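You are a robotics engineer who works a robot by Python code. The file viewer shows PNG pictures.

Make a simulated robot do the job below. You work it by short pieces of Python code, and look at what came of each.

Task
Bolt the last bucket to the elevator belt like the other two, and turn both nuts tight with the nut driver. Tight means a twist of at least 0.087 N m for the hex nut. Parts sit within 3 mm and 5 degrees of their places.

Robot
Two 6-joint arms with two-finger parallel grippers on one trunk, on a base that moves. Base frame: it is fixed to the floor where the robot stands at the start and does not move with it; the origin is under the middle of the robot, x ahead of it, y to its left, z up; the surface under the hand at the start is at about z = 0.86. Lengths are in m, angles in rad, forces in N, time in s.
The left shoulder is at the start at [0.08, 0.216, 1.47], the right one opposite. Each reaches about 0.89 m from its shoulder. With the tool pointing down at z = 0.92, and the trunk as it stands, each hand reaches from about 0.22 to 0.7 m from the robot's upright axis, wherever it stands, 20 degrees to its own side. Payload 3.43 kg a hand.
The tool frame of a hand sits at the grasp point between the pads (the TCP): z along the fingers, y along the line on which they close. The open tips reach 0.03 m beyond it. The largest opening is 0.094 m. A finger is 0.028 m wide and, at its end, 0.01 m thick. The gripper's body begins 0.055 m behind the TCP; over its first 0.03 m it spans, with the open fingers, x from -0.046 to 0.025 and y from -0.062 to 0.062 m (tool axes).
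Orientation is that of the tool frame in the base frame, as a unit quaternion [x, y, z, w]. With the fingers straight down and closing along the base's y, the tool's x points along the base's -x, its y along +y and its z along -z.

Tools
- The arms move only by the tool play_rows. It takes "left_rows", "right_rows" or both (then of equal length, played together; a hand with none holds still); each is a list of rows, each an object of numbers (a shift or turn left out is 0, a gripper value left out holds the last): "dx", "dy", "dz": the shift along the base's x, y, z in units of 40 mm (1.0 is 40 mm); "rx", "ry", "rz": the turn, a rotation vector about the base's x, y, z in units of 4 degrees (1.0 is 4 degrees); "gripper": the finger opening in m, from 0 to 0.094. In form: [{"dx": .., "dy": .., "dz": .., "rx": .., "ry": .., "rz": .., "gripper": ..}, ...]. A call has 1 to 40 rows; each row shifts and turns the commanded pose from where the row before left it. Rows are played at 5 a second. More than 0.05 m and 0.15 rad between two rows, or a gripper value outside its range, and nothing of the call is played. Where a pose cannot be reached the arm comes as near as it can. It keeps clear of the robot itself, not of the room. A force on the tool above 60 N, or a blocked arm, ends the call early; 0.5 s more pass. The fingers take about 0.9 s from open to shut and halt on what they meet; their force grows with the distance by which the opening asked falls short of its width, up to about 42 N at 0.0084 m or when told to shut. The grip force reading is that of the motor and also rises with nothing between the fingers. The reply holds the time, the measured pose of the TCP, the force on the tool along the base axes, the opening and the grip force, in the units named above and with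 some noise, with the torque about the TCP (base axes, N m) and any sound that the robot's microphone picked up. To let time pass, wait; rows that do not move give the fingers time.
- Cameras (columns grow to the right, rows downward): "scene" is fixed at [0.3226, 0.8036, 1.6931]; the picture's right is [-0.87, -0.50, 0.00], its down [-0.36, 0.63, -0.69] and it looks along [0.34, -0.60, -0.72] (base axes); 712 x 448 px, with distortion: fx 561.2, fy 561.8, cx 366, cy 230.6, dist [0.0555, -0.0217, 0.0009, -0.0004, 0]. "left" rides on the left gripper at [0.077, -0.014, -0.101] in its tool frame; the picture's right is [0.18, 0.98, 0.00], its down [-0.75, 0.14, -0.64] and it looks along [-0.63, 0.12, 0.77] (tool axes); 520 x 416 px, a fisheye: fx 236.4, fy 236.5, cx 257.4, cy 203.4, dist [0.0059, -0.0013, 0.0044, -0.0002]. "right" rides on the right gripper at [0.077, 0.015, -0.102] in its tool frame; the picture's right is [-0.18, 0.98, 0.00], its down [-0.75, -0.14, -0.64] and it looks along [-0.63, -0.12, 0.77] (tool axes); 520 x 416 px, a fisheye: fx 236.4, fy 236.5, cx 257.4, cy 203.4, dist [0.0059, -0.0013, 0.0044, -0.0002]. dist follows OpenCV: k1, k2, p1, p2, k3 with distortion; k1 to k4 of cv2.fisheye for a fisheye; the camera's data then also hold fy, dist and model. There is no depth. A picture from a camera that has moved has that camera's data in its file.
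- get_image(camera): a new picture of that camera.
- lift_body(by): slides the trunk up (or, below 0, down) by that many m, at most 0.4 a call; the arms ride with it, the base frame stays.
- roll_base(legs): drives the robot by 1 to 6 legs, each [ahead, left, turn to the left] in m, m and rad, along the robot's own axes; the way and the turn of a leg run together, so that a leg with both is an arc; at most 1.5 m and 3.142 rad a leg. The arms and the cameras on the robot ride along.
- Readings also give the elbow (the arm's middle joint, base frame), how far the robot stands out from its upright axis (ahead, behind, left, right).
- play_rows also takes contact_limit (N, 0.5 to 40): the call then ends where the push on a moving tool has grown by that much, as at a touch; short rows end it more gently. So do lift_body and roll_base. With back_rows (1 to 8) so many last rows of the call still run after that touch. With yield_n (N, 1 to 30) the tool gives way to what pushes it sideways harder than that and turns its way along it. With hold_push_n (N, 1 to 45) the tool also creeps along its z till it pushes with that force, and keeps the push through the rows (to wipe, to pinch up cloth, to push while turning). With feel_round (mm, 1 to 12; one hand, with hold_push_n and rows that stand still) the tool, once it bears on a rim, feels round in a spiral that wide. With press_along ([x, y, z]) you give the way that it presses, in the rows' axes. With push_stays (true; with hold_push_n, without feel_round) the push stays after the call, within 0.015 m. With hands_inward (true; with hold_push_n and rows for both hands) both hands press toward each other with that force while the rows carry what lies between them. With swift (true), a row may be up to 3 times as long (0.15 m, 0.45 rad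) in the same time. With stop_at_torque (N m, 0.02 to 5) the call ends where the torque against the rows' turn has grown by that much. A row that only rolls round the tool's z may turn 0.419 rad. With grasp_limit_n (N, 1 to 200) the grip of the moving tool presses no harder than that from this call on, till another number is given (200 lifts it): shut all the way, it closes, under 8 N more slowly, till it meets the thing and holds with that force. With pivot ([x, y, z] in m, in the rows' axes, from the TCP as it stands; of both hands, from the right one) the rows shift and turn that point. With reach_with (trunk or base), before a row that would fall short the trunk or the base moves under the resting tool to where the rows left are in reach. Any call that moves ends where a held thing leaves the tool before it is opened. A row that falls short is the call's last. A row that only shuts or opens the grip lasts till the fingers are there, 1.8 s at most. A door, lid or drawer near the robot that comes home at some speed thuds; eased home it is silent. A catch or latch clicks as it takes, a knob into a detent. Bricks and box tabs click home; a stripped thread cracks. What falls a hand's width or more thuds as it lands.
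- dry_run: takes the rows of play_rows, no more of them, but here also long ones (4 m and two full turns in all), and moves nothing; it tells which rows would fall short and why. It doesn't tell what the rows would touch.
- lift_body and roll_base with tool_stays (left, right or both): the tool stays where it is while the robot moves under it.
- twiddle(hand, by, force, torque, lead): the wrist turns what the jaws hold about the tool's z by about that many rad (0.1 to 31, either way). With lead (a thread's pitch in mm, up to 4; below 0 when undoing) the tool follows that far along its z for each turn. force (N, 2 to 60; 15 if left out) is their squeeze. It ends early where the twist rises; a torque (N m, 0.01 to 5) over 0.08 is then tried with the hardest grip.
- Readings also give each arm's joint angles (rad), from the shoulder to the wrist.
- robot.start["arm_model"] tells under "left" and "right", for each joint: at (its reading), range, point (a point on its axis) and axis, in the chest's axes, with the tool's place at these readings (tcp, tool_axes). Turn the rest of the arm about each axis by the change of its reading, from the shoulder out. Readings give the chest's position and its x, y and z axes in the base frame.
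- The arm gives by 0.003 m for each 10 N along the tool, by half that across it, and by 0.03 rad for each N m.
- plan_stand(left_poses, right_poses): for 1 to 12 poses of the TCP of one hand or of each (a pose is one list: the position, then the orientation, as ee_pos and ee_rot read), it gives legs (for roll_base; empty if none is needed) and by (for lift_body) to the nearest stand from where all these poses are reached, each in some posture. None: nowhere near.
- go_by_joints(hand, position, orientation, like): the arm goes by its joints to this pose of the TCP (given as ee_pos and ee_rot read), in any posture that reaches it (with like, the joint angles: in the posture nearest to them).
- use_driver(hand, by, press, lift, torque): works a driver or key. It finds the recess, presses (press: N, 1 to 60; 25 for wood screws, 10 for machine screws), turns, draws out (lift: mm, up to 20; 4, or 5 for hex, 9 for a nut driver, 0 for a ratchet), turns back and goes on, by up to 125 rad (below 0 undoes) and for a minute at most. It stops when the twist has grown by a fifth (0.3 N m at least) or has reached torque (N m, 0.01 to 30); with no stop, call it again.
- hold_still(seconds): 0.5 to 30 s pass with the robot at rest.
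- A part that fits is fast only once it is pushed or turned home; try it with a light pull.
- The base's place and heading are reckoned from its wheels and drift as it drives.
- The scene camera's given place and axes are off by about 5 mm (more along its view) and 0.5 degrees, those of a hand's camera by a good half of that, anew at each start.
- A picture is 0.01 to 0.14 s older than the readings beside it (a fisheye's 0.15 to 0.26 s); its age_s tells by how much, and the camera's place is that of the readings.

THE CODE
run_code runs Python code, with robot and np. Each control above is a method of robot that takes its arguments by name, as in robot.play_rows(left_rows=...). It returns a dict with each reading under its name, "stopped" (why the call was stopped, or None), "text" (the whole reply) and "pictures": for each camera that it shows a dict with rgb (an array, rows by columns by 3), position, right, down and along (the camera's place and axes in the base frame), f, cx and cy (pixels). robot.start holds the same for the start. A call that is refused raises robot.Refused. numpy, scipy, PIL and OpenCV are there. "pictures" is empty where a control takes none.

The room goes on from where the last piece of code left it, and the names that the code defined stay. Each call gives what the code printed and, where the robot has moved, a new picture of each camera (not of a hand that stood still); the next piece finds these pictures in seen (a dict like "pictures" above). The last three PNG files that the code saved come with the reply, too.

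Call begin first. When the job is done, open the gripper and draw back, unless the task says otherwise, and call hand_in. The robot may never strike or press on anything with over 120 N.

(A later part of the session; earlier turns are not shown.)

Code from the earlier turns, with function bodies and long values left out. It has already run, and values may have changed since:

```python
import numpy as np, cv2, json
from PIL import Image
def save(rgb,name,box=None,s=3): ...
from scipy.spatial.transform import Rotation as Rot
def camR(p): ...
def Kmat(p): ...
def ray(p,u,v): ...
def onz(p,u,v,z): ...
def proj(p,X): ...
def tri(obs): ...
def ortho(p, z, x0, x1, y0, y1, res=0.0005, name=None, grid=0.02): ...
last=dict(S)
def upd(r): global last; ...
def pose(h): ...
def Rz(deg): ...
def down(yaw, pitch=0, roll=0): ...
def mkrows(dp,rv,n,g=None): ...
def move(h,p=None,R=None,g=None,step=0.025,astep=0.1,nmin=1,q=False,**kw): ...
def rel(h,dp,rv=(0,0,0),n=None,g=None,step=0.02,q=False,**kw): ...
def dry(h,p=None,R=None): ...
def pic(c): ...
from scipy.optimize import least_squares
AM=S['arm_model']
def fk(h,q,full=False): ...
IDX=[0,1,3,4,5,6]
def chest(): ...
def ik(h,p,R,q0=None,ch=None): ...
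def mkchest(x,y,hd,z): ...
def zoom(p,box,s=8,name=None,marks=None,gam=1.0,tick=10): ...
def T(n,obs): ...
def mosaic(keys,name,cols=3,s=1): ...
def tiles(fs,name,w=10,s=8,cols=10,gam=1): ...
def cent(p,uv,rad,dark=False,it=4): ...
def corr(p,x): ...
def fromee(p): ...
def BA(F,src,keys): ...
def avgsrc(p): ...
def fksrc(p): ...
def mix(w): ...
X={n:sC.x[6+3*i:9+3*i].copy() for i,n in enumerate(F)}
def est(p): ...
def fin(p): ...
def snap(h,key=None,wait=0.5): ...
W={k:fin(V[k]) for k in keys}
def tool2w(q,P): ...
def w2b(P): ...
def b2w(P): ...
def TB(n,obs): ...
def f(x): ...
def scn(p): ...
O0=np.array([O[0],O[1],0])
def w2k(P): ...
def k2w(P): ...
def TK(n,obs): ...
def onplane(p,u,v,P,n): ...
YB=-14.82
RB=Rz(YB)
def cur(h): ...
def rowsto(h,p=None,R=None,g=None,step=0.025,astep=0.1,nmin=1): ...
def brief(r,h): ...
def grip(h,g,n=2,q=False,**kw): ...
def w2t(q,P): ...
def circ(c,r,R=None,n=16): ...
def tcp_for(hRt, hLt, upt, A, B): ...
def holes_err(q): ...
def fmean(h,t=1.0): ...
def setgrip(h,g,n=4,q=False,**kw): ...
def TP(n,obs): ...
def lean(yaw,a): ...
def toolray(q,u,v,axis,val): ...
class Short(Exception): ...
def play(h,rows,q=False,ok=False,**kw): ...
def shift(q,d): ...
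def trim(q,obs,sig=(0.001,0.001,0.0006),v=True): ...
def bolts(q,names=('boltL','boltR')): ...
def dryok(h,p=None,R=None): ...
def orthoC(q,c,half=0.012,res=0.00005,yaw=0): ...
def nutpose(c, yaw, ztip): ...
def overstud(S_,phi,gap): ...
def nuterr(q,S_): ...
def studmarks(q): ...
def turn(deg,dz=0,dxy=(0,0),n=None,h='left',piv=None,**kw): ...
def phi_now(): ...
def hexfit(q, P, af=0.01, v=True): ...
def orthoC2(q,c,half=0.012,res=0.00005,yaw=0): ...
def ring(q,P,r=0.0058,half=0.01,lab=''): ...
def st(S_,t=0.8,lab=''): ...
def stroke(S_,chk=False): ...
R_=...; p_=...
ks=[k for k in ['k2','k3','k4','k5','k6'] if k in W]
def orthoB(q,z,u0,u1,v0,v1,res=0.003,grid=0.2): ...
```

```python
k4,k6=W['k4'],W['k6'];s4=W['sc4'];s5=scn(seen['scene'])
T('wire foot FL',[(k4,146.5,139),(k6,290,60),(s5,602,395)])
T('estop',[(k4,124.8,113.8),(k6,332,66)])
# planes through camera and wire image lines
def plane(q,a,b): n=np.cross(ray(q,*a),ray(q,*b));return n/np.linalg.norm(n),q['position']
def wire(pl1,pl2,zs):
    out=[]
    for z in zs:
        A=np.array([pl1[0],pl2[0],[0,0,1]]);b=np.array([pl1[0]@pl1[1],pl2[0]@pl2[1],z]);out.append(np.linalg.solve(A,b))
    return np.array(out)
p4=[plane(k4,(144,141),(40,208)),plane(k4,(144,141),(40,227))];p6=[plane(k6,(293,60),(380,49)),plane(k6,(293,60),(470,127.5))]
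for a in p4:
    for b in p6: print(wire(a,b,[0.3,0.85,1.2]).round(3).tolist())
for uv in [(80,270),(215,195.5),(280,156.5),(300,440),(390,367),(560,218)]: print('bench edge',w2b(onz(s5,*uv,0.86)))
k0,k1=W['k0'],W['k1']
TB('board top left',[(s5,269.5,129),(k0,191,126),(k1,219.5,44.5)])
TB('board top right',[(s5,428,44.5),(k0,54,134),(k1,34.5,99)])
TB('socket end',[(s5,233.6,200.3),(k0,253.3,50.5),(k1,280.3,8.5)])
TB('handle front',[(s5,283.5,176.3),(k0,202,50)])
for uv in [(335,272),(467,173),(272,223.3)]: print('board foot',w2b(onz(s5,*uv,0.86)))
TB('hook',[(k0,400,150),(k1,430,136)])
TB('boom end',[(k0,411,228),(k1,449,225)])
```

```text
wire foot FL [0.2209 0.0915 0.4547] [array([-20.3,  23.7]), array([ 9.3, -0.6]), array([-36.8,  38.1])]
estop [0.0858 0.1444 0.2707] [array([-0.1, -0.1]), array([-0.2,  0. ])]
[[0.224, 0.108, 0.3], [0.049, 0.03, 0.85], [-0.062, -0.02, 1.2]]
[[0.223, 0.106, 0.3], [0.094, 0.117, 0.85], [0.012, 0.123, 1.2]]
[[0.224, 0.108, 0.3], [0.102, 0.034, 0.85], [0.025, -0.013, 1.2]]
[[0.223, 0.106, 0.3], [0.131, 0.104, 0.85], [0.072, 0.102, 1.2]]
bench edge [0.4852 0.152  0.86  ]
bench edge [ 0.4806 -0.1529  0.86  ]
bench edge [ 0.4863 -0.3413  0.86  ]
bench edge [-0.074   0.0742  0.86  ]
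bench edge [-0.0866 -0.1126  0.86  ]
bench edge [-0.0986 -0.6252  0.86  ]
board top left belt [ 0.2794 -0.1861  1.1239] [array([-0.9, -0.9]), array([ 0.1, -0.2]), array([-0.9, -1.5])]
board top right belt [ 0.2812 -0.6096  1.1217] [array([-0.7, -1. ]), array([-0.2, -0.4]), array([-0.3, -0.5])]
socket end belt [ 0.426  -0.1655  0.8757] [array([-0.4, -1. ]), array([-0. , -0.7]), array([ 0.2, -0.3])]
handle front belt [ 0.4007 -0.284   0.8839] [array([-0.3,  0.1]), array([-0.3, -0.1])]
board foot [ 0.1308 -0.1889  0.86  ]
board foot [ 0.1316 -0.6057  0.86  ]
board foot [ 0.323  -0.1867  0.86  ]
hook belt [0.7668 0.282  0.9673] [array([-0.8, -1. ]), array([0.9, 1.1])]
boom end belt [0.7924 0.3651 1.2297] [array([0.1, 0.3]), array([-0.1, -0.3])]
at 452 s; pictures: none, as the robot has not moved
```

```python
def rotm(ax,a):
    K=np.array([[0,-ax[2],ax[1]],[ax[2],0,-ax[0]],[-ax[1],ax[0],0]]);return np.eye(3)+np.sin(a)*K+(1-np.cos(a))*K@K
GEO={}
for h in ['left','right']:
    m=AM[h];ax=[np.array(a)/max(np.linalg.norm(a),1e-9) for a in m['axis']];pt=[np.array(a) for a in m['point']]
    sh=pt[1];el=pt[3];wr=pt[5];az=np.arctan2(wr[1]-sh[1],wr[0]-sh[0]);e=np.array([np.cos(az),np.sin(az),0])
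    a=np.array([(el-sh)@e,(el-sh)[2]]);b=np.array([(wr-el)@e,(wr-el)[2]])
    GEO[h]=dict(ax=ax,sh=sh,az=az,L1=np.linalg.norm(a),L2=np.linalg.norm(b),a1=np.arctan2(a[1],a[0]),a2=np.arctan2(b[1],b[0]),at=np.array(m['at']),rg=np.array(m['range']),Rt=np.array(m['tool_axes']).T,Lt=np.linalg.norm(np.array(m['tcp'])-wr))
def ang(ax,u,v):
    u=u-ax*(ax@u);v=v-ax*(ax@v);return np.arctan2(ax@np.cross(u,v),u@v)
def wrap(a): return (a+np.pi)%(2*np.pi)-np.pi
def aik(h,p,Rm,ch):
    g=GEO[h];cp,cR=ch;pl=cR.T@(np.array(p)-cp);Rl=cR.T@Rm;ax=g['ax'];at=g['at']
    w=pl-g['Lt']*Rl[:,2]-g['sh'];r=np.hypot(w[0],w[1]);D=np.hypot(r,w[2])
    if D>=g['L1']+g['L2'] or D<0.15: return []
    d0=wrap(np.arctan2(w[1],w[0])-g['az'])*np.sign(ax[0][2])
    th=np.arctan2(w[2],r);A=np.arccos((g['L1']**2+D*D-g['L2']**2)/(2*g['L1']*D));B=np.arccos((g['L2']**2+D*D-g['L1']**2)/(2*g['L2']*D))
    d1=th-A-g['a1'];d3=th+B-g['a2']-d1
    R3=rotm(ax[0],d0)@rotm(ax[1],d1)@rotm(ax[3],d3);M=R3.T@Rl@g['Rt'].T
    w1,w2,w3=ax[4],ax[5],ax[6];u=w3;v=M@w3;c=w1@w2
    al=(c*(w2@u)-w1@v)/(c*c-1);be=(c*(w1@v)-w2@u)/(c*c-1);cr=np.cross(w1,w2)
    g2=(1-al*al-be*be-2*al*be*c)/(cr@cr);out=[]
    for s in (1,-1):
        z=al*w1+be*w2+s*np.sqrt(max(g2,0))*cr
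        d5=ang(w2,u,z);d4=ang(w1,z,v);N=(rotm(w1,d4)@rotm(w2,d5)).T@M;d6=ang(w3,w2,N@w2)
        q=wrap(at+np.array([d0,d1,0,d3,d4,d5,d6]))
        mg=min((q-g['rg'][:,0])[IDX].min(),(g['rg'][:,1]-q)[IDX].min())
        out.append((q,mg))
    return out
print(aik('left',*[cur('left')[0],cur('left')[1].as_matrix()],chest()),last['left_joint angles'])
print(aik('right',*[cur('right')[0],cur('right')[1].as_matrix()],chest()),last['right_joint angles'])
def spheres(h,q,ch):
    p,Rt,pts=fk(h,q,True);cp,cR=ch;S_=[]
    sh,el,fa,wr=pts[1],pts[3],pts[4],pts[5]
    for t in np.linspace(0,1,5): S_.append((*(sh+(el-sh)*t),0.065))
    for t in np.linspace(0,1,6): S_.append((*(fa+(wr-fa)*t),0.055-0.007*t))
    for c,r in [((0,0,-0.205),0.052),((0,0,-0.135),0.048),((-0.01,0.035,-0.08),0.038),((-0.01,-0.035,-0.08),0.038),((0.08,0,-0.115),0.032)]:
        S_.append((*(p+Rt@np.array(c)),r))
    S_=np.array(S_);S_[:,:3]=S_[:,:3]@cR.T+cp;return S_
def boxd(P,lo,hi): return np.linalg.norm(np.maximum(np.maximum(np.array(lo)-P,P-np.array(hi)),0),axis=1)
def clear(S_):   # spheres in bench axes
    P=S_[:,:3];a=np.array([0.131,0.86]);b=np.array([0.281,1.124]);L=np.linalg.norm(b-a);e=(b-a)/L
    s=(P[:,[0,2]]-a)@e;n=(P[:,[0,2]]-a)@np.array([e[1],-e[0]])
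    d1=boxd(np.stack([s,P[:,1],n],1),[0,-0.61,0],[L,-0.186,0.005])
    d2=boxd(P,[-0.02,-0.066,0.86],[0.44,0.066,0.966]);d3=boxd(P,[-0.08,-2,0.8],[0.485,0.152,0.86])
    return [(d-S_[:,3]).min() for d in (d1,d2,d3)]
def drvgrasp(c,d,beta,gam,flip):
    # c point on the shaft, d = socket->handle direction; fingers lean toward d by beta, rolled by gam about d
    y=np.cross([0,0,1],d);y/=np.linalg.norm(y);z0=np.cross(y,d)
    if z0[2]>0: z0=-z0
    Rg=rotm(d,np.radians(gam));y=Rg@y;z0=Rg@z0
    z=np.cos(np.radians(beta))*z0+np.sin(np.radians(beta))*d
    if flip: y=-y
    return c,np.stack([np.cross(y,z),y,z],1)
dB=np.array([-0.21,-0.977,0.03]);dB/=np.linalg.norm(dB);cB=np.array([0.404,-0.257,0.873])
res=[]
import itertools,time
t0=time.time()
for bu,bv,hd,tz,beta,gam,flip in itertools.product([-0.26,-0.30],[-0.3,-0.15,0.0,0.15],[0,-25],[1.5,1.42,1.34],[10,25,40],[-15,0,15],[0,1]):
    c,Rm=drvgrasp(cB,dB,beta,gam,flip);p=c-0.02*Rm[:,2];ch=mkchest(bu,bv,hd,tz)
    for q,mg in aik('left',p,Rm,ch):
        if mg>0.15 and q[3]>0.5 and abs(q[4])<1.6:
            cl=clear(spheres('left',q,ch));res.append((min(cl[:2]),cl[2],bu,bv,hd,tz,beta,gam,flip,q.round(2)))
res.sort(key=lambda r:-r[0]);print(len(res),time.time()-t0)
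for r in res[:25]: print(np.round(r[:2],3),r[2:])
```

```text
[(array([ 0.9359,  0.4299,  0.    ,  1.3778,  0.0021, -1.8096, -1.9751]), np.float64(0.19751218218736888)), (array([ 0.9359,  0.4299,  0.    ,  1.3778, -3.1396,  1.8096,  1.1664]), np.float64(-0.2772466512096292))] [0.935, 0.431, 0.0, 1.377, 0.002, -1.81, -1.974]
[(array([-0.908 ,  0.1363,  0.    ,  1.6684, -0.0043, -1.8055, -0.6629]), np.float64(0.20158242501114043)), (array([-0.908 ,  0.1363,  0.    ,  1.6684,  3.1373,  1.8054,  2.4787]), np.float64(-0.27491765514936306))] [-0.906, 0.136, 0.0, 1.669, -0.003, -1.806, -0.665]
164 0.5166764259338379
[0.054 0.06 ] (-0.26, 0.0, -25, 1.34, 25, 0, 1, array([-0.11,  0.85,  0.  ,  0.66,  0.45, -1.37,  1.85]))
[0.041 0.048] (-0.3, 0.0, -25, 1.34, 25, 15, 1, array([-0.11,  0.77,  0.  ,  0.79,  0.38, -1.19,  1.77]))
[0.041 0.048] (-0.26, 0.0, -25, 1.42, 25, 15, 1, array([-0.14,  0.68,  0.  ,  0.7 ,  0.41, -1.01,  1.73]))
[0.035 0.043] (-0.26, -0.15, -25, 1.42, 40, 0, 1, array([ 0.21,  0.64,  0.  ,  0.69,  0.74, -1.39,  1.42]))
[0.035 0.043] (-0.26, 0.0, -25, 1.34, 40, 0, 1, array([-0.04,  0.8 ,  0.  ,  0.65,  0.73, -1.31,  1.69]))
[0.034 0.032] (-0.26, -0.15, -25, 1.34, 40, -15, 1, array([ 0.21,  0.77,  0.  ,  0.69,  0.74, -1.68,  1.68]))
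[0.031 0.043] (-0.3, -0.15, -25, 1.34, 40, 0, 1, array([ 0.23,  0.73,  0.  ,  0.78,  0.73, -1.53,  1.53]))
[0.03  0.066] (-0.26, 0.0, -25, 1.34, 25, 0, 0, array([-0.11,  0.85,  0.  ,  0.66,  0.45, -1.37, -1.29]))
[0.027 0.057] (-0.26, -0.15, -25, 1.34, 25, -15, 0, array([ 0.13,  0.8 ,  0.  ,  0.75,  0.5 , -1.74, -1.39]))
[0.027 0.048] (-0.26, -0.15, -25, 1.34, 25, -15, 1, array([ 0.13,  0.8 ,  0.  ,  0.75,  0.5 , -1.74,  1.75]))
[0.027 0.048] (-0.26, -0.15, 0, 1.34, 25, 15, 1, array([-0.37,  0.76,  0.  ,  0.82,  0.44, -1.27,  1.61]))
[0.026 0.032] (-0.3, -0.15, -25, 1.42, 40, 15, 1, array([ 0.23,  0.62,  0.  ,  0.71,  0.8 , -1.2 ,  1.22]))
[0.026 0.032] (-0.26, -0.15, -25, 1.42, 40, 15, 1, array([ 0.21,  0.45,  0.  ,  1.  ,  0.76, -1.27,  1.33]))
[0.026 0.032] (-0.3, 0.0, -25, 1.34, 40, 15, 1, array([-0.03,  0.77,  0.  ,  0.7 ,  0.72, -1.13,  1.52]))
[0.026 0.032] (-0.26, 0.0, -25, 1.42, 40, 15, 1, array([-0.06,  0.71,  0.  ,  0.54,  0.8 , -0.95,  1.38]))
[0.026 0.032] (-0.26, -0.15, 0, 1.34, 40, 15, 1, array([-0.28,  0.8 ,  0.  ,  0.63,  0.76, -1.22,  1.36]))
[0.026 0.032] (-0.26, -0.3, 0, 1.34, 40, 15, 1, array([-0.03,  0.68,  0.  ,  0.87,  0.77, -1.48,  1.25]))
[0.025 0.057] (-0.3, 0.0, -25, 1.34, 25, 15, 0, array([-0.11,  0.77,  0.  ,  0.79,  0.38, -1.19, -1.37]))
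[0.025 0.057] (-0.26, 0.0, -25, 1.42, 25, 15, 0, array([-0.14,  0.68,  0.  ,  0.7 ,  0.41, -1.01, -1.41]))
[0.025 0.056] (-0.26, -0.15, 0, 1.34, 25, 15, 0, array([-0.37,  0.76,  0.  ,  0.82,  0.44, -1.27, -1.54]))
[0.024 0.06 ] (-0.3, -0.15, -25, 1.34, 25, 0, 1, array([ 0.14,  0.72,  0.  ,  0.9 ,  0.46, -1.58,  1.67]))
[0.024 0.066] (-0.3, -0.15, -25, 1.34, 25, 0, 0, array([ 0.14,  0.72,  0.  ,  0.9 ,  0.46, -1.58, -1.47]))
[0.024 0.032] (-0.26, -0.3, -25, 1.5, 40, 15, 1, array([ 0.51,  0.56,  0.  ,  0.53,  0.83, -1.23,  0.85]))
[0.023 0.048] (-0.26, -0.15, -25, 1.42, 25, 15, 1, array([ 0.11,  0.41,  0.  ,  1.16,  0.45, -1.29,  1.57]))
[0.023 0.057] (-0.26, -0.15, -25, 1.42, 25, 15, 0, array([ 0.11,  0.41,  0.  ,  1.16,  0.45, -1.29, -1.58]))
at 452 s; pictures: none, as the robot has not moved
```

```python
def baseclear(bu,bv,hd):
    R=Rz(hd).as_matrix()[:2,:2];o=np.array([bu,bv]);cs=np.array([[0.09,0.156],[0.09,-0.156],[-0.18,0]])
    P=np.array([cs[i]+(cs[(i+1)%3]-cs[i])*t for i in range(3) for t in np.linspace(0,1,8)])@R.T+o
    d=min(boxd(P,lo,hi).min() for lo,hi in [([-0.035,0.085],[0.45,0.135]),([-0.035,-0.80],[0.45,-0.64]),([0.40,-1],[0.6,0.58]),([-0.33,0.84],[0.6,1.6]),([-2,-1],[-1.08,0])])-0.155
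    Wp=np.array([[0.135,0.105],[0.135,-0.105]])@R.T+o
    return d,boxd(Wp,[-0.085,-2],[0.485,0.155]).min()
res=[];t0=time.time()
for bu,bv,hd in itertools.product([-0.26,-0.28,-0.30,-0.33,-0.36],np.arange(-0.3,0.21,0.05),[10,0,-10,-20,-30,-40]):
    bc=baseclear(bu,bv,hd)
    if min(bc)<0.035: continue
    for tz,beta,gam,flip in itertools.product([1.4,1.34,1.28],[20,30],[0,10],[0,1]):
        c,Rm=drvgrasp(cB-0.012*dB,dB,beta,gam,flip);p=c-0.02*Rm[:,2];ch=mkchest(bu,bv,hd,tz);ok=True;cl=[]
        for dp in [np.zeros(3),np.array([0,0.02,0.09])]:
            s=[(q,mg) for q,mg in aik('left',p+dp,Rm,ch) if mg>0.12 and q[3]>0.45 and abs(q[4])<1.6]
            if not s: ok=False;break
            cl.append(min(clear(spheres('left',s[0][0],ch))[:2]))
            if len(cl)==1: q0=s[0][0]
        if ok: res.append((min(cl),bc[0],bc[1],bu,round(bv,2),hd,tz,beta,gam,flip,q0.round(2)))
res.sort(key=lambda r:-r[0]);print(len(res),time.time()-t0)
for r in res[:20]: print(np.round(r[:3],3),r[3:])
Image.fromarray(orthoB(W['k2'],0.86,-0.15,0.2,-0.2,0.25,0.0005,0.02)).save('a.png')
```

```text
572 3.310508966445923
[0.053 0.044 0.112] (-0.36, np.float64(-0.1), -20, 1.28, 30, 10, 1, array([ 0.04,  1.01,  0.  ,  0.5 ,  0.55, -1.31,  1.54]))
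[0.05  0.039 0.106] (-0.36, np.float64(-0.1), -30, 1.28, 30, 0, 1, array([ 0.24,  0.99,  0.  ,  0.54,  0.55, -1.5 ,  1.61]))
[0.049 0.039 0.106] (-0.36, np.float64(-0.1), -30, 1.34, 30, 10, 1, array([ 0.24,  0.83,  0.  ,  0.67,  0.56, -1.32,  1.5 ]))
[0.045 0.042 0.082] (-0.33, np.float64(-0.15), -20, 1.34, 30, 10, 1, array([ 0.1 ,  0.78,  0.  ,  0.75,  0.56, -1.37,  1.5 ]))
[0.044 0.049 0.094] (-0.33, np.float64(-0.15), -10, 1.28, 30, 10, 1, array([-0.1 ,  0.96,  0.  ,  0.59,  0.55, -1.37,  1.52]))
[0.043 0.044 0.104] (-0.36, np.float64(-0.1), -40, 1.34, 30, 0, 1, array([ 0.46,  0.84,  0.  ,  0.64,  0.56, -1.49,  1.55]))
[0.042 0.044 0.104] (-0.36, np.float64(-0.1), -40, 1.4, 30, 10, 1, array([ 0.46,  0.73,  0.  ,  0.66,  0.58, -1.25,  1.41]))
[0.041 0.062 0.08 ] (-0.3, np.float64(-0.2), 0, 1.28, 30, 10, 1, array([-0.22,  0.95,  0.  ,  0.62,  0.56, -1.41,  1.49]))
[0.041 0.047 0.06 ] (-0.28, np.float64(-0.2), 0, 1.34, 30, 10, 1, array([-0.23,  0.89,  0.  ,  0.55,  0.57, -1.3 ,  1.42]))
[0.04  0.042 0.082] (-0.33, np.float64(-0.15), -20, 1.28, 30, 0, 1, array([ 0.1 ,  0.94,  0.  ,  0.65,  0.55, -1.57,  1.61]))
[0.04  0.046 0.076] (-0.33, np.float64(-0.15), -30, 1.34, 30, 0, 1, array([ 0.31,  0.78,  0.  ,  0.76,  0.55, -1.55,  1.56]))
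[0.039 0.055 0.064] (-0.3, np.float64(-0.2), -10, 1.34, 30, 10, 1, array([-0.03,  0.77,  0.  ,  0.78,  0.56, -1.41,  1.47]))
[0.039 0.041 0.044] (-0.28, np.float64(-0.2), -10, 1.34, 30, 0, 1, array([-0.04,  0.84,  0.  ,  0.64,  0.56, -1.5 ,  1.53]))
[0.039 0.046 0.076] (-0.33, np.float64(-0.15), -30, 1.4, 30, 10, 1, array([ 0.31,  0.67,  0.  ,  0.77,  0.57, -1.31,  1.41]))
[0.039 0.068 0.106] (-0.36, np.float64(-0.15), -30, 1.34, 30, 10, 1, array([ 0.32,  0.76,  0.  ,  0.79,  0.56, -1.41,  1.47]))
[0.038 0.041 0.044] (-0.28, np.float64(-0.2), -10, 1.4, 30, 10, 1, array([-0.04,  0.73,  0.  ,  0.66,  0.58, -1.27,  1.38]))
[0.037 0.055 0.064] (-0.3, np.float64(-0.2), -10, 1.28, 30, 0, 1, array([-0.03,  0.91,  0.  ,  0.69,  0.55, -1.61,  1.59]))
[0.035 0.068 0.106] (-0.36, np.float64(-0.15), -30, 1.28, 30, 0, 1, array([ 0.32,  0.91,  0.  ,  0.71,  0.55, -1.61,  1.59]))
[0.035 0.043 0.044] (-0.3, np.float64(-0.15), -40, 1.4, 30, 10, 1, array([ 0.53,  0.44,  0.  ,  1.16,  0.56, -1.47,  1.47]))
[0.035 0.076 0.082] (-0.33, np.float64(-0.2), -20, 1.34, 30, 10, 1, array([ 0.18,  0.73,  0.  ,  0.85,  0.57, -1.45,  1.45]))
at 452 s; pictures: a.png
```

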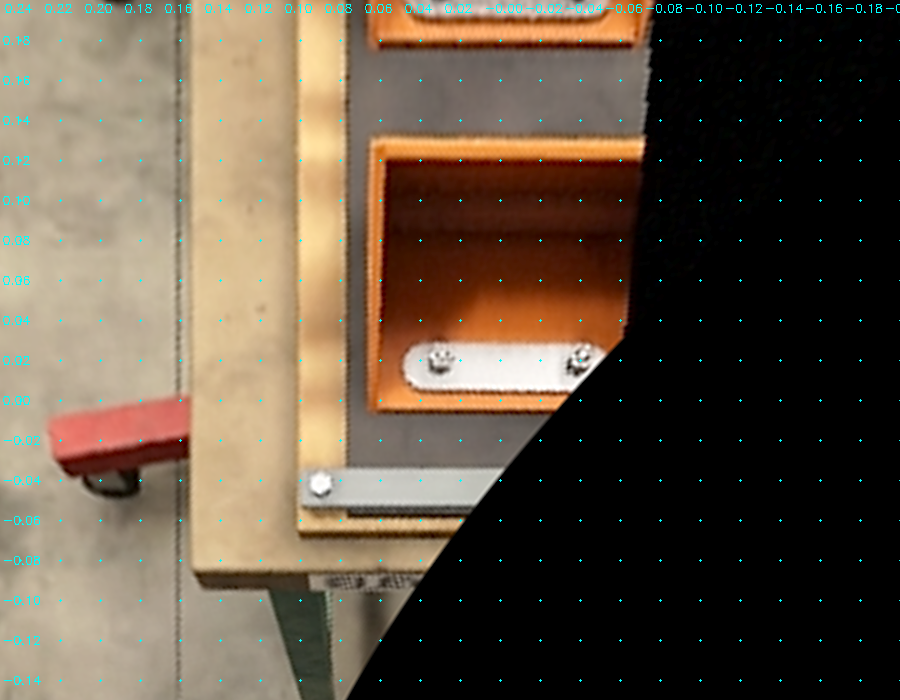

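```python
XB={n:w2b(X[n]) for n in X};O0true=O0.copy();YBtrue=YB
def rob2w(p,yaw=None):
    x,y,hd=last['robot x, y, heading'];return np.array([x,y,0])+Rot.from_euler('z',hd).apply(p)
def hdg(): return np.degrees(last['robot x, y, heading'][2])
def go(h,p,R,**kw):
    assert dryok(h,p,R);return move(h,p,R,**kw)
go('right',[0.38,-0.15,1.03],down(0,15),astep=0.14)
go('right',[0.40,-0.35,1.12],down(-20,40))
go('right',[0.36,-0.54,1.23],down(-48,58))
go('left',[0.45,0.50,1.10],down(10,30),astep=0.14)
go('left',[0.50,0.30,1.23],down(10,58))
print(last['stands out'],last['left_elbow'],last['right_elbow'])
def legto(P,hd_deg=None):
    x,y,hd=last['robot x, y, heading'];d=Rot.from_euler('z',-hd).apply(np.array(P)-[x,y,0])
    return [float(d[0]),float(d[1]),0.0]
def drive(legs,**kw):
    r=upd(robot.roll_base(legs=legs,**kw));x,y,hd=last['robot x, y, heading']
    print('base',w2b([x,y,0])[:2],'hd %.1f'%(np.degrees(hd)-YB),'stop',r['stopped'],last['left_wrist_force'],last['right_wrist_force'])
    for l in r['text'].split('\n'):
        if not any(l.startswith(a) for a in ['time:','left_','right_','trunk travel','robot x','stands out','chest ','left joints allow','right joints allow']): print('   >>',l)
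    if r['stopped']: raise Short('drive stopped')
    return r
drive([legto(b2w([-0.50,-0.12,0]))])
drive([[0,0,float(np.radians(YB-20-hdg()))]])
```

```text
right t454.4 pos [ 0.381  -0.1516  1.0301] z [ 0.263  0.005 -0.965] y [0.004 1.    0.007] F [0.3, 0.7, 0.4] T [-0.01, 0.0, 0.01] op 0.0938 gf 0.1 stop: None
right t456.7 pos [ 0.3989 -0.3486  1.1202] z [ 0.606 -0.219 -0.765] y [ 0.335  0.942 -0.005] F [-0.1, 0.1, 0.4] T [0.04, -0.01, 0.0] op 0.0938 gf 0.0 stop: None
right t459.1 pos [ 0.3607 -0.5405  1.2295] z [ 0.563 -0.634 -0.53 ] y [ 0.747  0.665 -0.002] F [0.1, 0.5, 0.2] T [0.02, 0.02, 0.0] op 0.0938 gf 0.1 stop: None
left t461.6 pos [0.4505 0.5009 1.1006] z [ 0.491  0.083 -0.867] y [-0.174  0.985 -0.004] F [0.6, -0.7, -0.5] T [-0.04, -0.05, 0.01] op 0.0941 gf 0.1 stop: None
left t464.1 pos [0.4999 0.2984 1.2299] z [ 0.836  0.149 -0.528] y [-0.171  0.985  0.008] F [0.5, 0.1, 0.2] T [-0.03, -0.02, 0.01] op 0.0941 gf 0.1 stop: None
[0.542, 0.332, 0.362, 0.603] [0.0873, 0.2155, 1.1376] [0.0848, -0.2198, 1.1383]
base [-0.4985 -0.1371] hd 15.0 stop None [1.0, 0.1, 0.5] [-0.6, -0.1, -0.1]
base [-0.4965 -0.1355] hd -18.9 stop None [-0.9, 0.6, -0.6] [-0.2, -0.6, 0.8]
at 470 s; pictures: scene, right, left
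```

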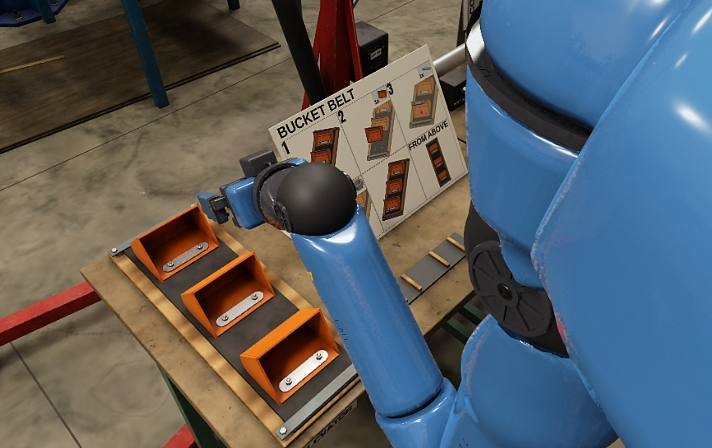

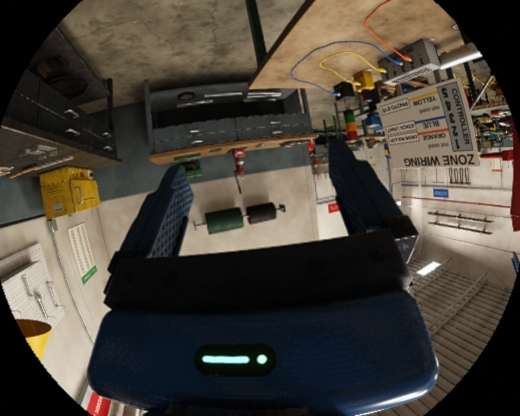

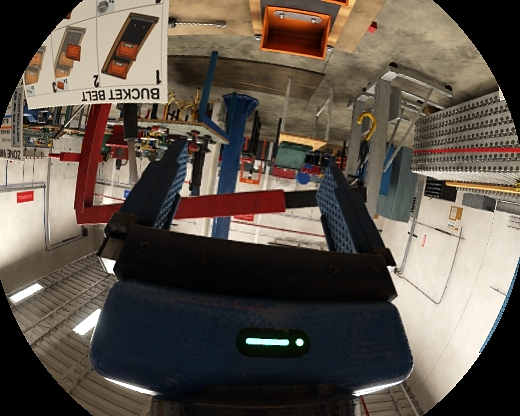

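```python
go('left',b2w([-0.05,0.0,1.03]),down(YB,14))
q=snap('left','m0',1.0)
go('left',b2w([-0.22,0.04,1.02]),down(YB-20,0))
q=snap('left','m1',1.0)
def allmarks(q,names): return proj(q,[b2w(XB[n]) for n in names])
zoom(W['m0'],(130,40,400,230),5,'a.png',marks=allmarks(W['m0'],['boltR','boltL','studR','studL']),gam=0.8)
Image.fromarray(orthoB(W['m1'],0,-0.8,0.5,-0.7,0.6,0.0015,0.1)).save('b.png')
```

```text
left t472.2 pos [0.6027 0.4582 1.0293] z [ 0.236 -0.064 -0.97 ] y [ 0.26   0.966 -0.001] F [-0.2, -1.1, 0.1] T [0.0, -0.04, 0.01] op 0.0941 gf 0.1 stop: None
left hand would fall short: row 4 (row 4: the arm would meet the robot's body; short by 0.026 m and 0.07 rad; no clear posture reaches the last pose from here; it does with the base 0.071 m ahead and 0.071 to the left; it does with the tool turned by [0.262, 0.052, 0.0] rad about the base axes; with reach_with the robot looks for a place from which the rows are in reach)
Traceback (most recent call last):
  File "code71", line 4, in <module>
    go('left',b2w([-0.22,0.04,1.02]),down(YB-20,0))
    ~~^^^^^^^^^^^^^^^^^^^^^^^^^^^^^^^^^^^^^^^^^^^^^
  File "code70", line 7, in go
    assert dryok(h,p,R);return move(h,p,R,**kw)
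           ~~~~~^^^^^^^
AssertionError
at 473 s; pictures: scene, left
```

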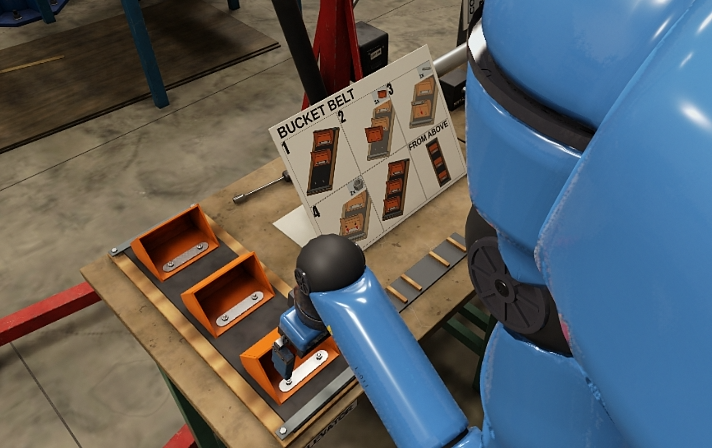

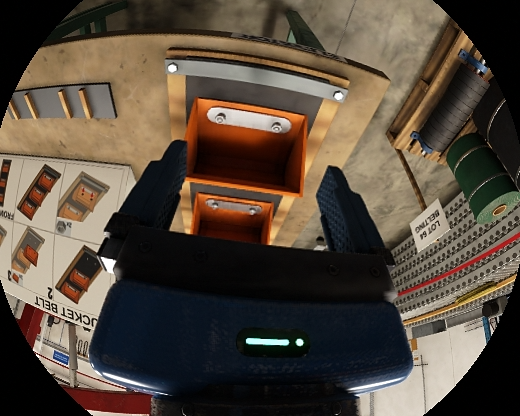

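```python
XB['stud2R']=XB['studR']+[0.175,0,0];XB['stud2L']=XB['studL']+[0.175,0,0]
def register(obs):
    # obs: (picture, bench point, uv); refits the bench frame in the reported base frame
    global O0,YB,RB,X
    def f(x):
        R=Rz(YB+x[2]);return np.ravel([proj(q,R.apply(P)+O0+[x[0],x[1],0])-uv for q,P,uv in obs])
    s=least_squares(f,np.zeros(3),x_scale=[0.001,0.001,0.1])
    O0=O0+[s.x[0],s.x[1],0];YB=YB+s.x[2];RB=Rz(YB);X={n:b2w(P) for n,P in XB.items()}
    print('shift mm',s.x[:2]*1000,'deg',s.x[2],'res',s.fun.round(1))
    x,y,hd=last['robot x, y, heading'];print('base',w2b([x,y,0])[:2],'hd %.1f'%(np.degrees(hd)-YB))
q=W['m0']
ob=[(q,XB['boltR'],np.array(cent(q,(172,68),6.5))),(q,XB['boltL'],np.array(cent(q,(339,96),6.5)))]
register(ob)
zoom(q,(130,40,400,230),5,'a.png',marks=proj(q,[X[n] for n in ['boltR','boltL','studR','studL','stud2R','stud2L']]),gam=0.8)
go('left',b2w([-0.13,0.16,1.02]),down(YB-90,0),astep=0.14)
q=snap('left','m1',1.0)
Image.fromarray(np.hstack([orthoB(q,z,-0.8,0.4,-0.6,0.4,0.0015,0.1) for z in (0,0.25)])).save('b.png')
```

```text
shift mm [-6.0223 -6.6772] deg 0.7447689935225296 res [-0.1  0.   0.1  0. ]
base [-0.494  -0.1212] hd -19.6
left hand would fall short: row 8, 9, 10, 11, 12 (row 8: the arm would meet the robot's body; short by 0.005 m and 0.052 rad; no clear posture reaches the last pose from here; it does with the base -0.071 m ahead and 0.071 to the left; it does with the tool turned by [0.506, -0.122, 0.0] rad about the base axes; with reach_with the robot looks for a place from which the rows are in reach)
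Traceback (most recent call last):
  File "code72", line 16, in <module>
    go('left',b2w([-0.13,0.16,1.02]),down(YB-90,0),astep=0.14)
    ~~^^^^^^^^^^^^^^^^^^^^^^^^^^^^^^^^^^^^^^^^^^^^^^^^^^^^^^^^
  File "code70", line 7, in go
    assert dryok(h,p,R);return move(h,p,R,**kw)
           ~~~~~^^^^^^^
AssertionError
at 473 s; pictures: scene, a.png
```

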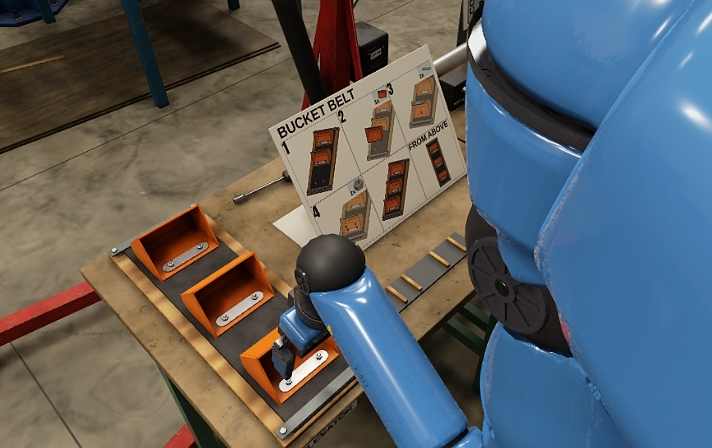

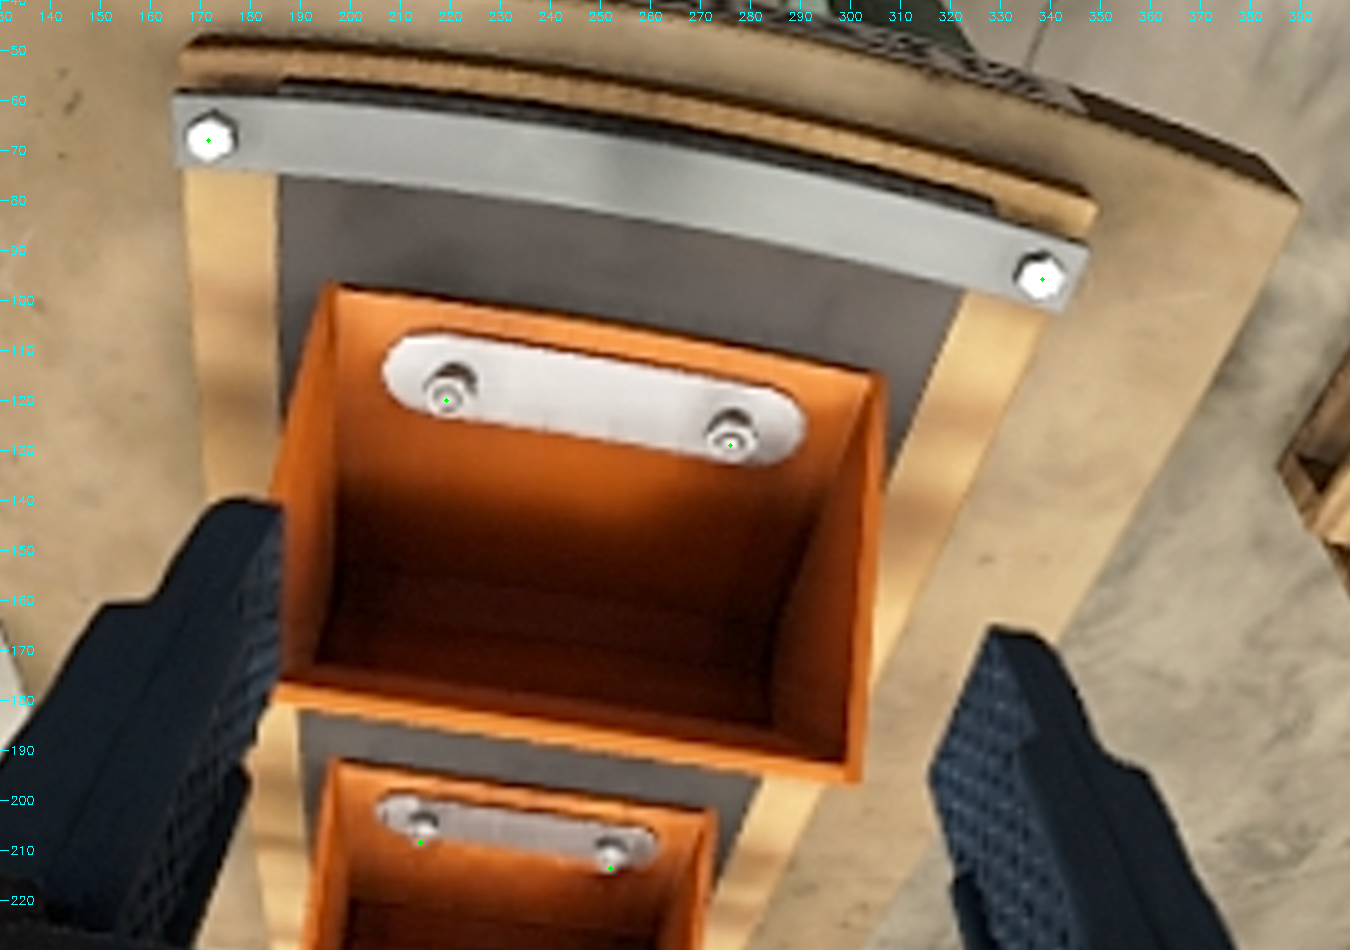

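```python
go('left',b2w([-0.12,0.31,1.02]),down(YB-110,0),astep=0.14)
q=snap('left','m1',1.0)
a=orthoB(q,0.06,-0.8,0.3,-0.5,0.5,0.0015,0.1)
drive([legto(b2w([-0.39,-0.16,0]))])
q=snap('left','m2',1.0)
b=orthoB(q,0.06,-0.8,0.3,-0.5,0.5,0.0015,0.1)
Image.fromarray(np.hstack([a,b])).save('a.png')
```

```text
left t477.2 pos [0.6045 0.7716 1.0198] z [-0. -0. -1.] y [ 0.831 -0.556 -0.   ] F [-0.1, 0.0, -0.8] T [0.0, 0.01, -0.01] op 0.0941 gf 0.1 stop: None
base [-0.394 -0.162] hd -19.8 stop None [-0.1, -0.1, 0.6] [0.1, -0.1, -0.6]
at 481 s; pictures: scene, right, left, a.png
```

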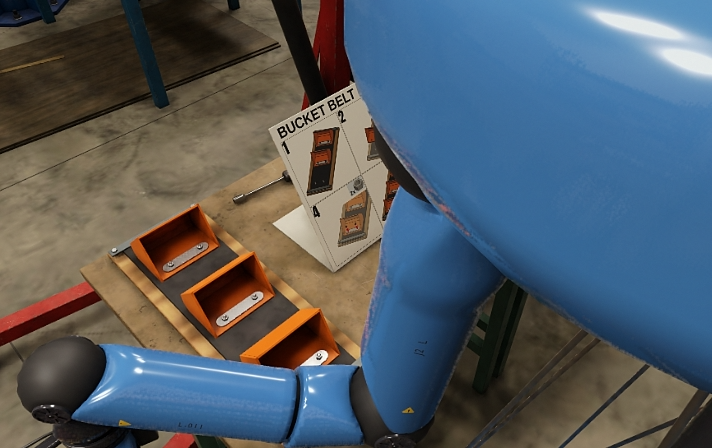

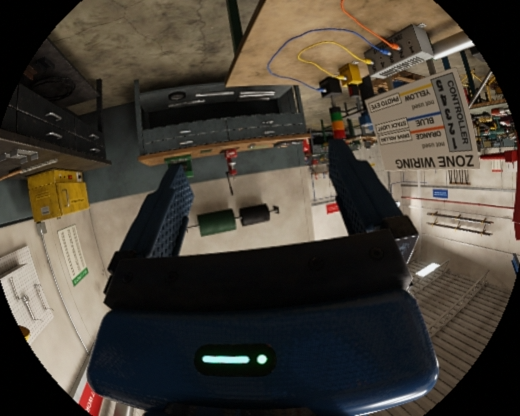

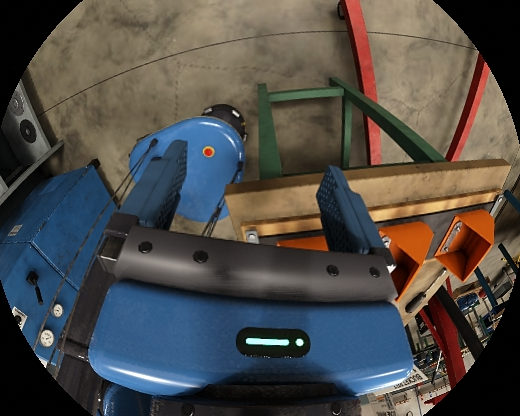

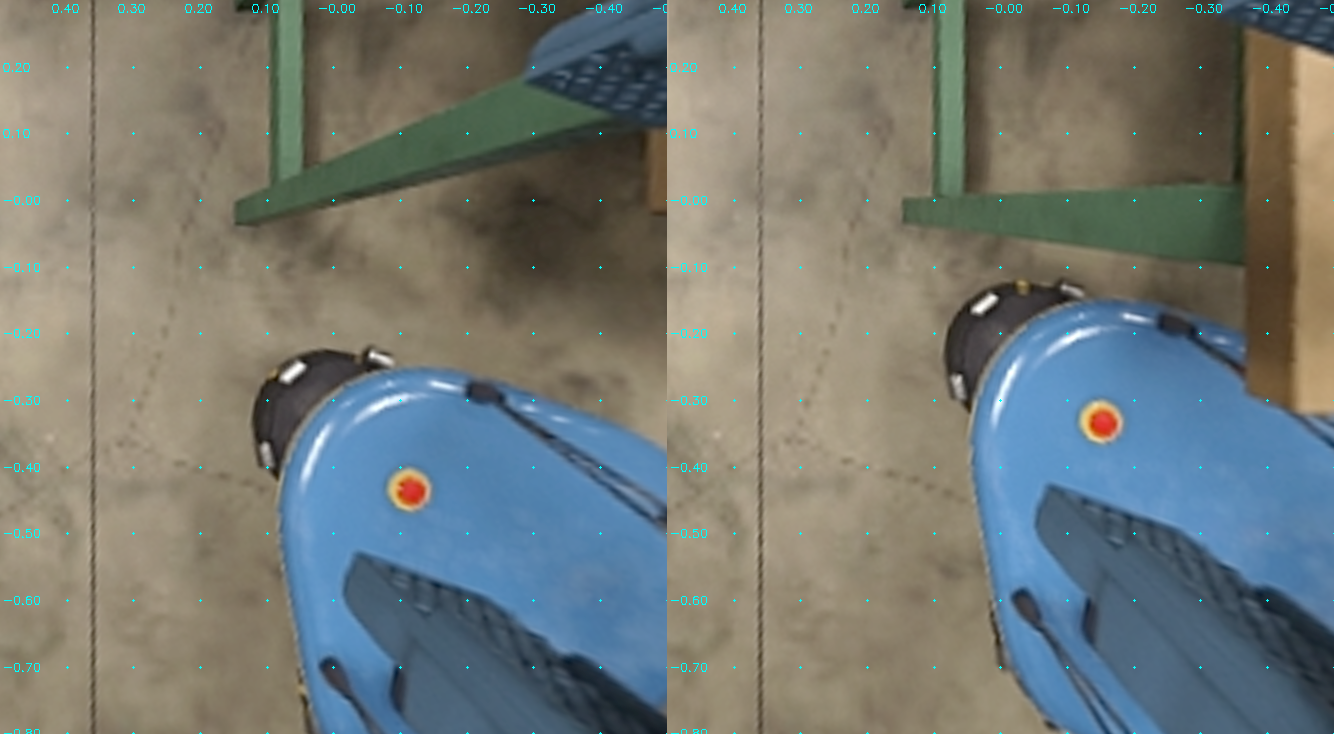

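```python
drive([legto(b2w([-0.325,-0.15,0]))])
go('left',b2w([0.10,0.18,1.04]),down(YB-50,12),astep=0.14)
go('left',b2w([0.12,0.0,1.04]),down(YB,14),astep=0.14)
q=snap('left','m3',1.0)
zoom(q,(130,0,400,230),5,'a.png',marks=proj(q,[X[n] for n in ['boltR','boltL','studR','studL','stud2R','stud2L']]),gam=0.8)
print(last['left_joint angles'])
```

```text
base [-0.3267 -0.1457] hd -20.0 stop None [0.1, 0.1, 0.3] [1.4, -0.2, 0.5]
left t484.6 pos [0.7739 0.6492 1.0289] z [ 0.031 -0.101 -0.994] y [ 0.997 -0.068  0.038] F [-0.3, -0.5, -0.4] T [-0.02, 0.03, 0.0] op 0.0941 gf 0.1 stop: None
   >> left hand out of reach, approached as far as the arm can: row 5 (row 5: joint 5 at its end (1 is at the shoulder); short by 0.015 m and 0.14 rad)
Traceback (most recent call last):
  File "code74", line 3, in <module>
    go('left',b2w([0.10,0.18,1.04]),down(YB-50,12),astep=0.14)
    ~~^^^^^^^^^^^^^^^^^^^^^^^^^^^^^^^^^^^^^^^^^^^^^^^^^^^^^^^^
  File "code70", line 7, in go
    assert dryok(h,p,R);return move(h,p,R,**kw)
                               ~~~~^^^^^^^^^^^^
  File "code3", line 36, in move
    return play(h,rowsto(h,p,R,g,step,astep,nmin),q=q,**kw)
  File "code38", line 11, in play
    if (bad or r['stopped']) and not ok: raise Short('short or stopped')
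                                         ^^^^^^^^^^^^^^^^^^^^^^^^^^^^^^^
Short: short or stopped
at 485 s; pictures: scene, right, left
```

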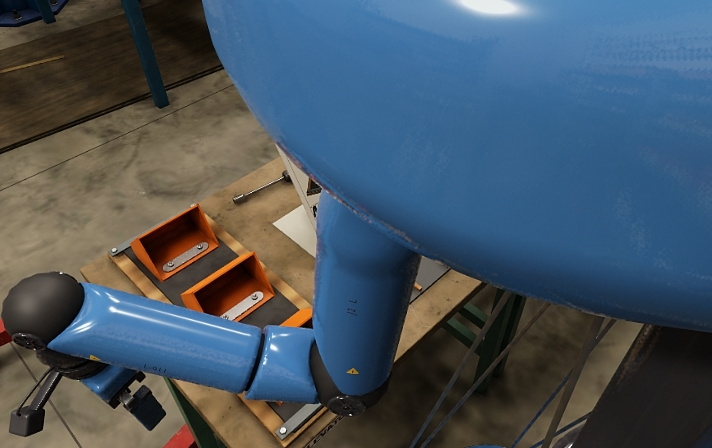

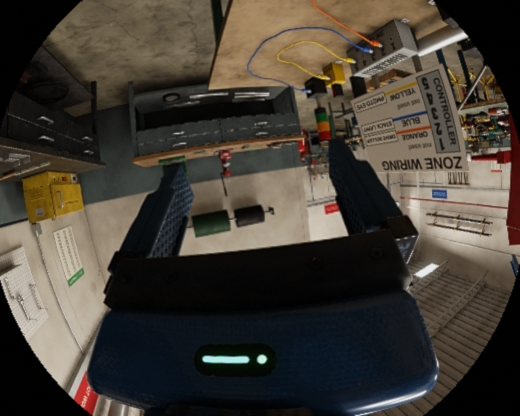

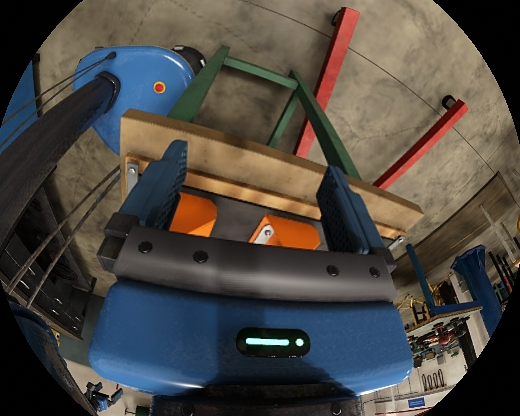

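```python
def s2b(S_): S_=S_.copy();S_[:,:3]=w2b(S_[:,:3]);return S_
def check(h,way,start=None,q0=None,ch=None,v=True,n=12):
    p0,R0=start if start is not None else cur(h);q=np.array(last[h+'_joint angles'] if q0 is None else q0);ch=ch or chest();out=[]
    for p1,R1 in way:
        rv=(R1*R0.inv()).as_rotvec();mm=9;cl=np.full(3,9.);jump=0
        for t in np.linspace(0,1,n+1)[1:]:
            s=aik(h,p0+(np.array(p1)-p0)*t,(Rot.from_rotvec(rv*t)*R0).as_matrix(),ch)
            if not s: mm=-9;break
            qn,mg=min(s,key=lambda a:np.abs(a[0]-q).max());jump=max(jump,np.abs(qn-q).max());q=qn;mm=min(mm,mg)
            cl=np.minimum(cl,clear(s2b(spheres(h,q,ch))))
        if v: print('  margin %.2f jump %.2f'%(mm,jump),'clear board/buckets/bench',cl.round(3),'q',q.round(2))
        out.append((mm,jump,cl,q));p0,R0=np.array(p1),R1
    return out
def go(h,p,R,cmin=0.02,**kw):
    mm,jump,cl,q=check(h,[(p,R)])[0]
    assert mm>0.0 and jump<0.8 and cl.min()>cmin,'path check'
    assert dryok(h,p,R);return move(h,p,R,**kw)
go('left',b2w([0.10,0.16,1.03]),down(YB,12),astep=0.14)
go('left',b2w([0.10,0.0,1.04]),down(YB,14),astep=0.14)
q=snap('left','m3',1.0)
zoom(q,(130,0,400,230),5,'a.png',marks=proj(q,[X[n] for n in ['boltR','boltL','studR','studL','stud2R','stud2L']]),gam=0.8)
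```

```text
margin 0.01 jump 0.14 clear board/buckets/bench [0.31  0.118 0.211] q [ 0.84 -0.19  0.    2.17  0.1  -1.79 -0.46]
left t487.1 pos [0.7786 0.5709 1.0294] z [ 0.201 -0.052 -0.978] y [ 0.241  0.971 -0.002] F [-0.8, 0.8, -0.6] T [0.01, -0.03, 0.02] op 0.0941 gf 0.2 stop: None
  margin 0.22 jump 0.06 clear board/buckets/bench [0.185 0.109 0.213] q [ 0.21 -0.3   0.    2.28 -0.03 -1.75  0.12]
left t488.8 pos [0.7446 0.4147 1.0403] z [ 0.232 -0.055 -0.971] y [0.244 0.97  0.004] F [-0.1, 0.6, -0.3] T [-0.02, 0.01, 0.02] op 0.0941 gf 0.1 stop: None
at 490 s; pictures: scene, left, a.png
```

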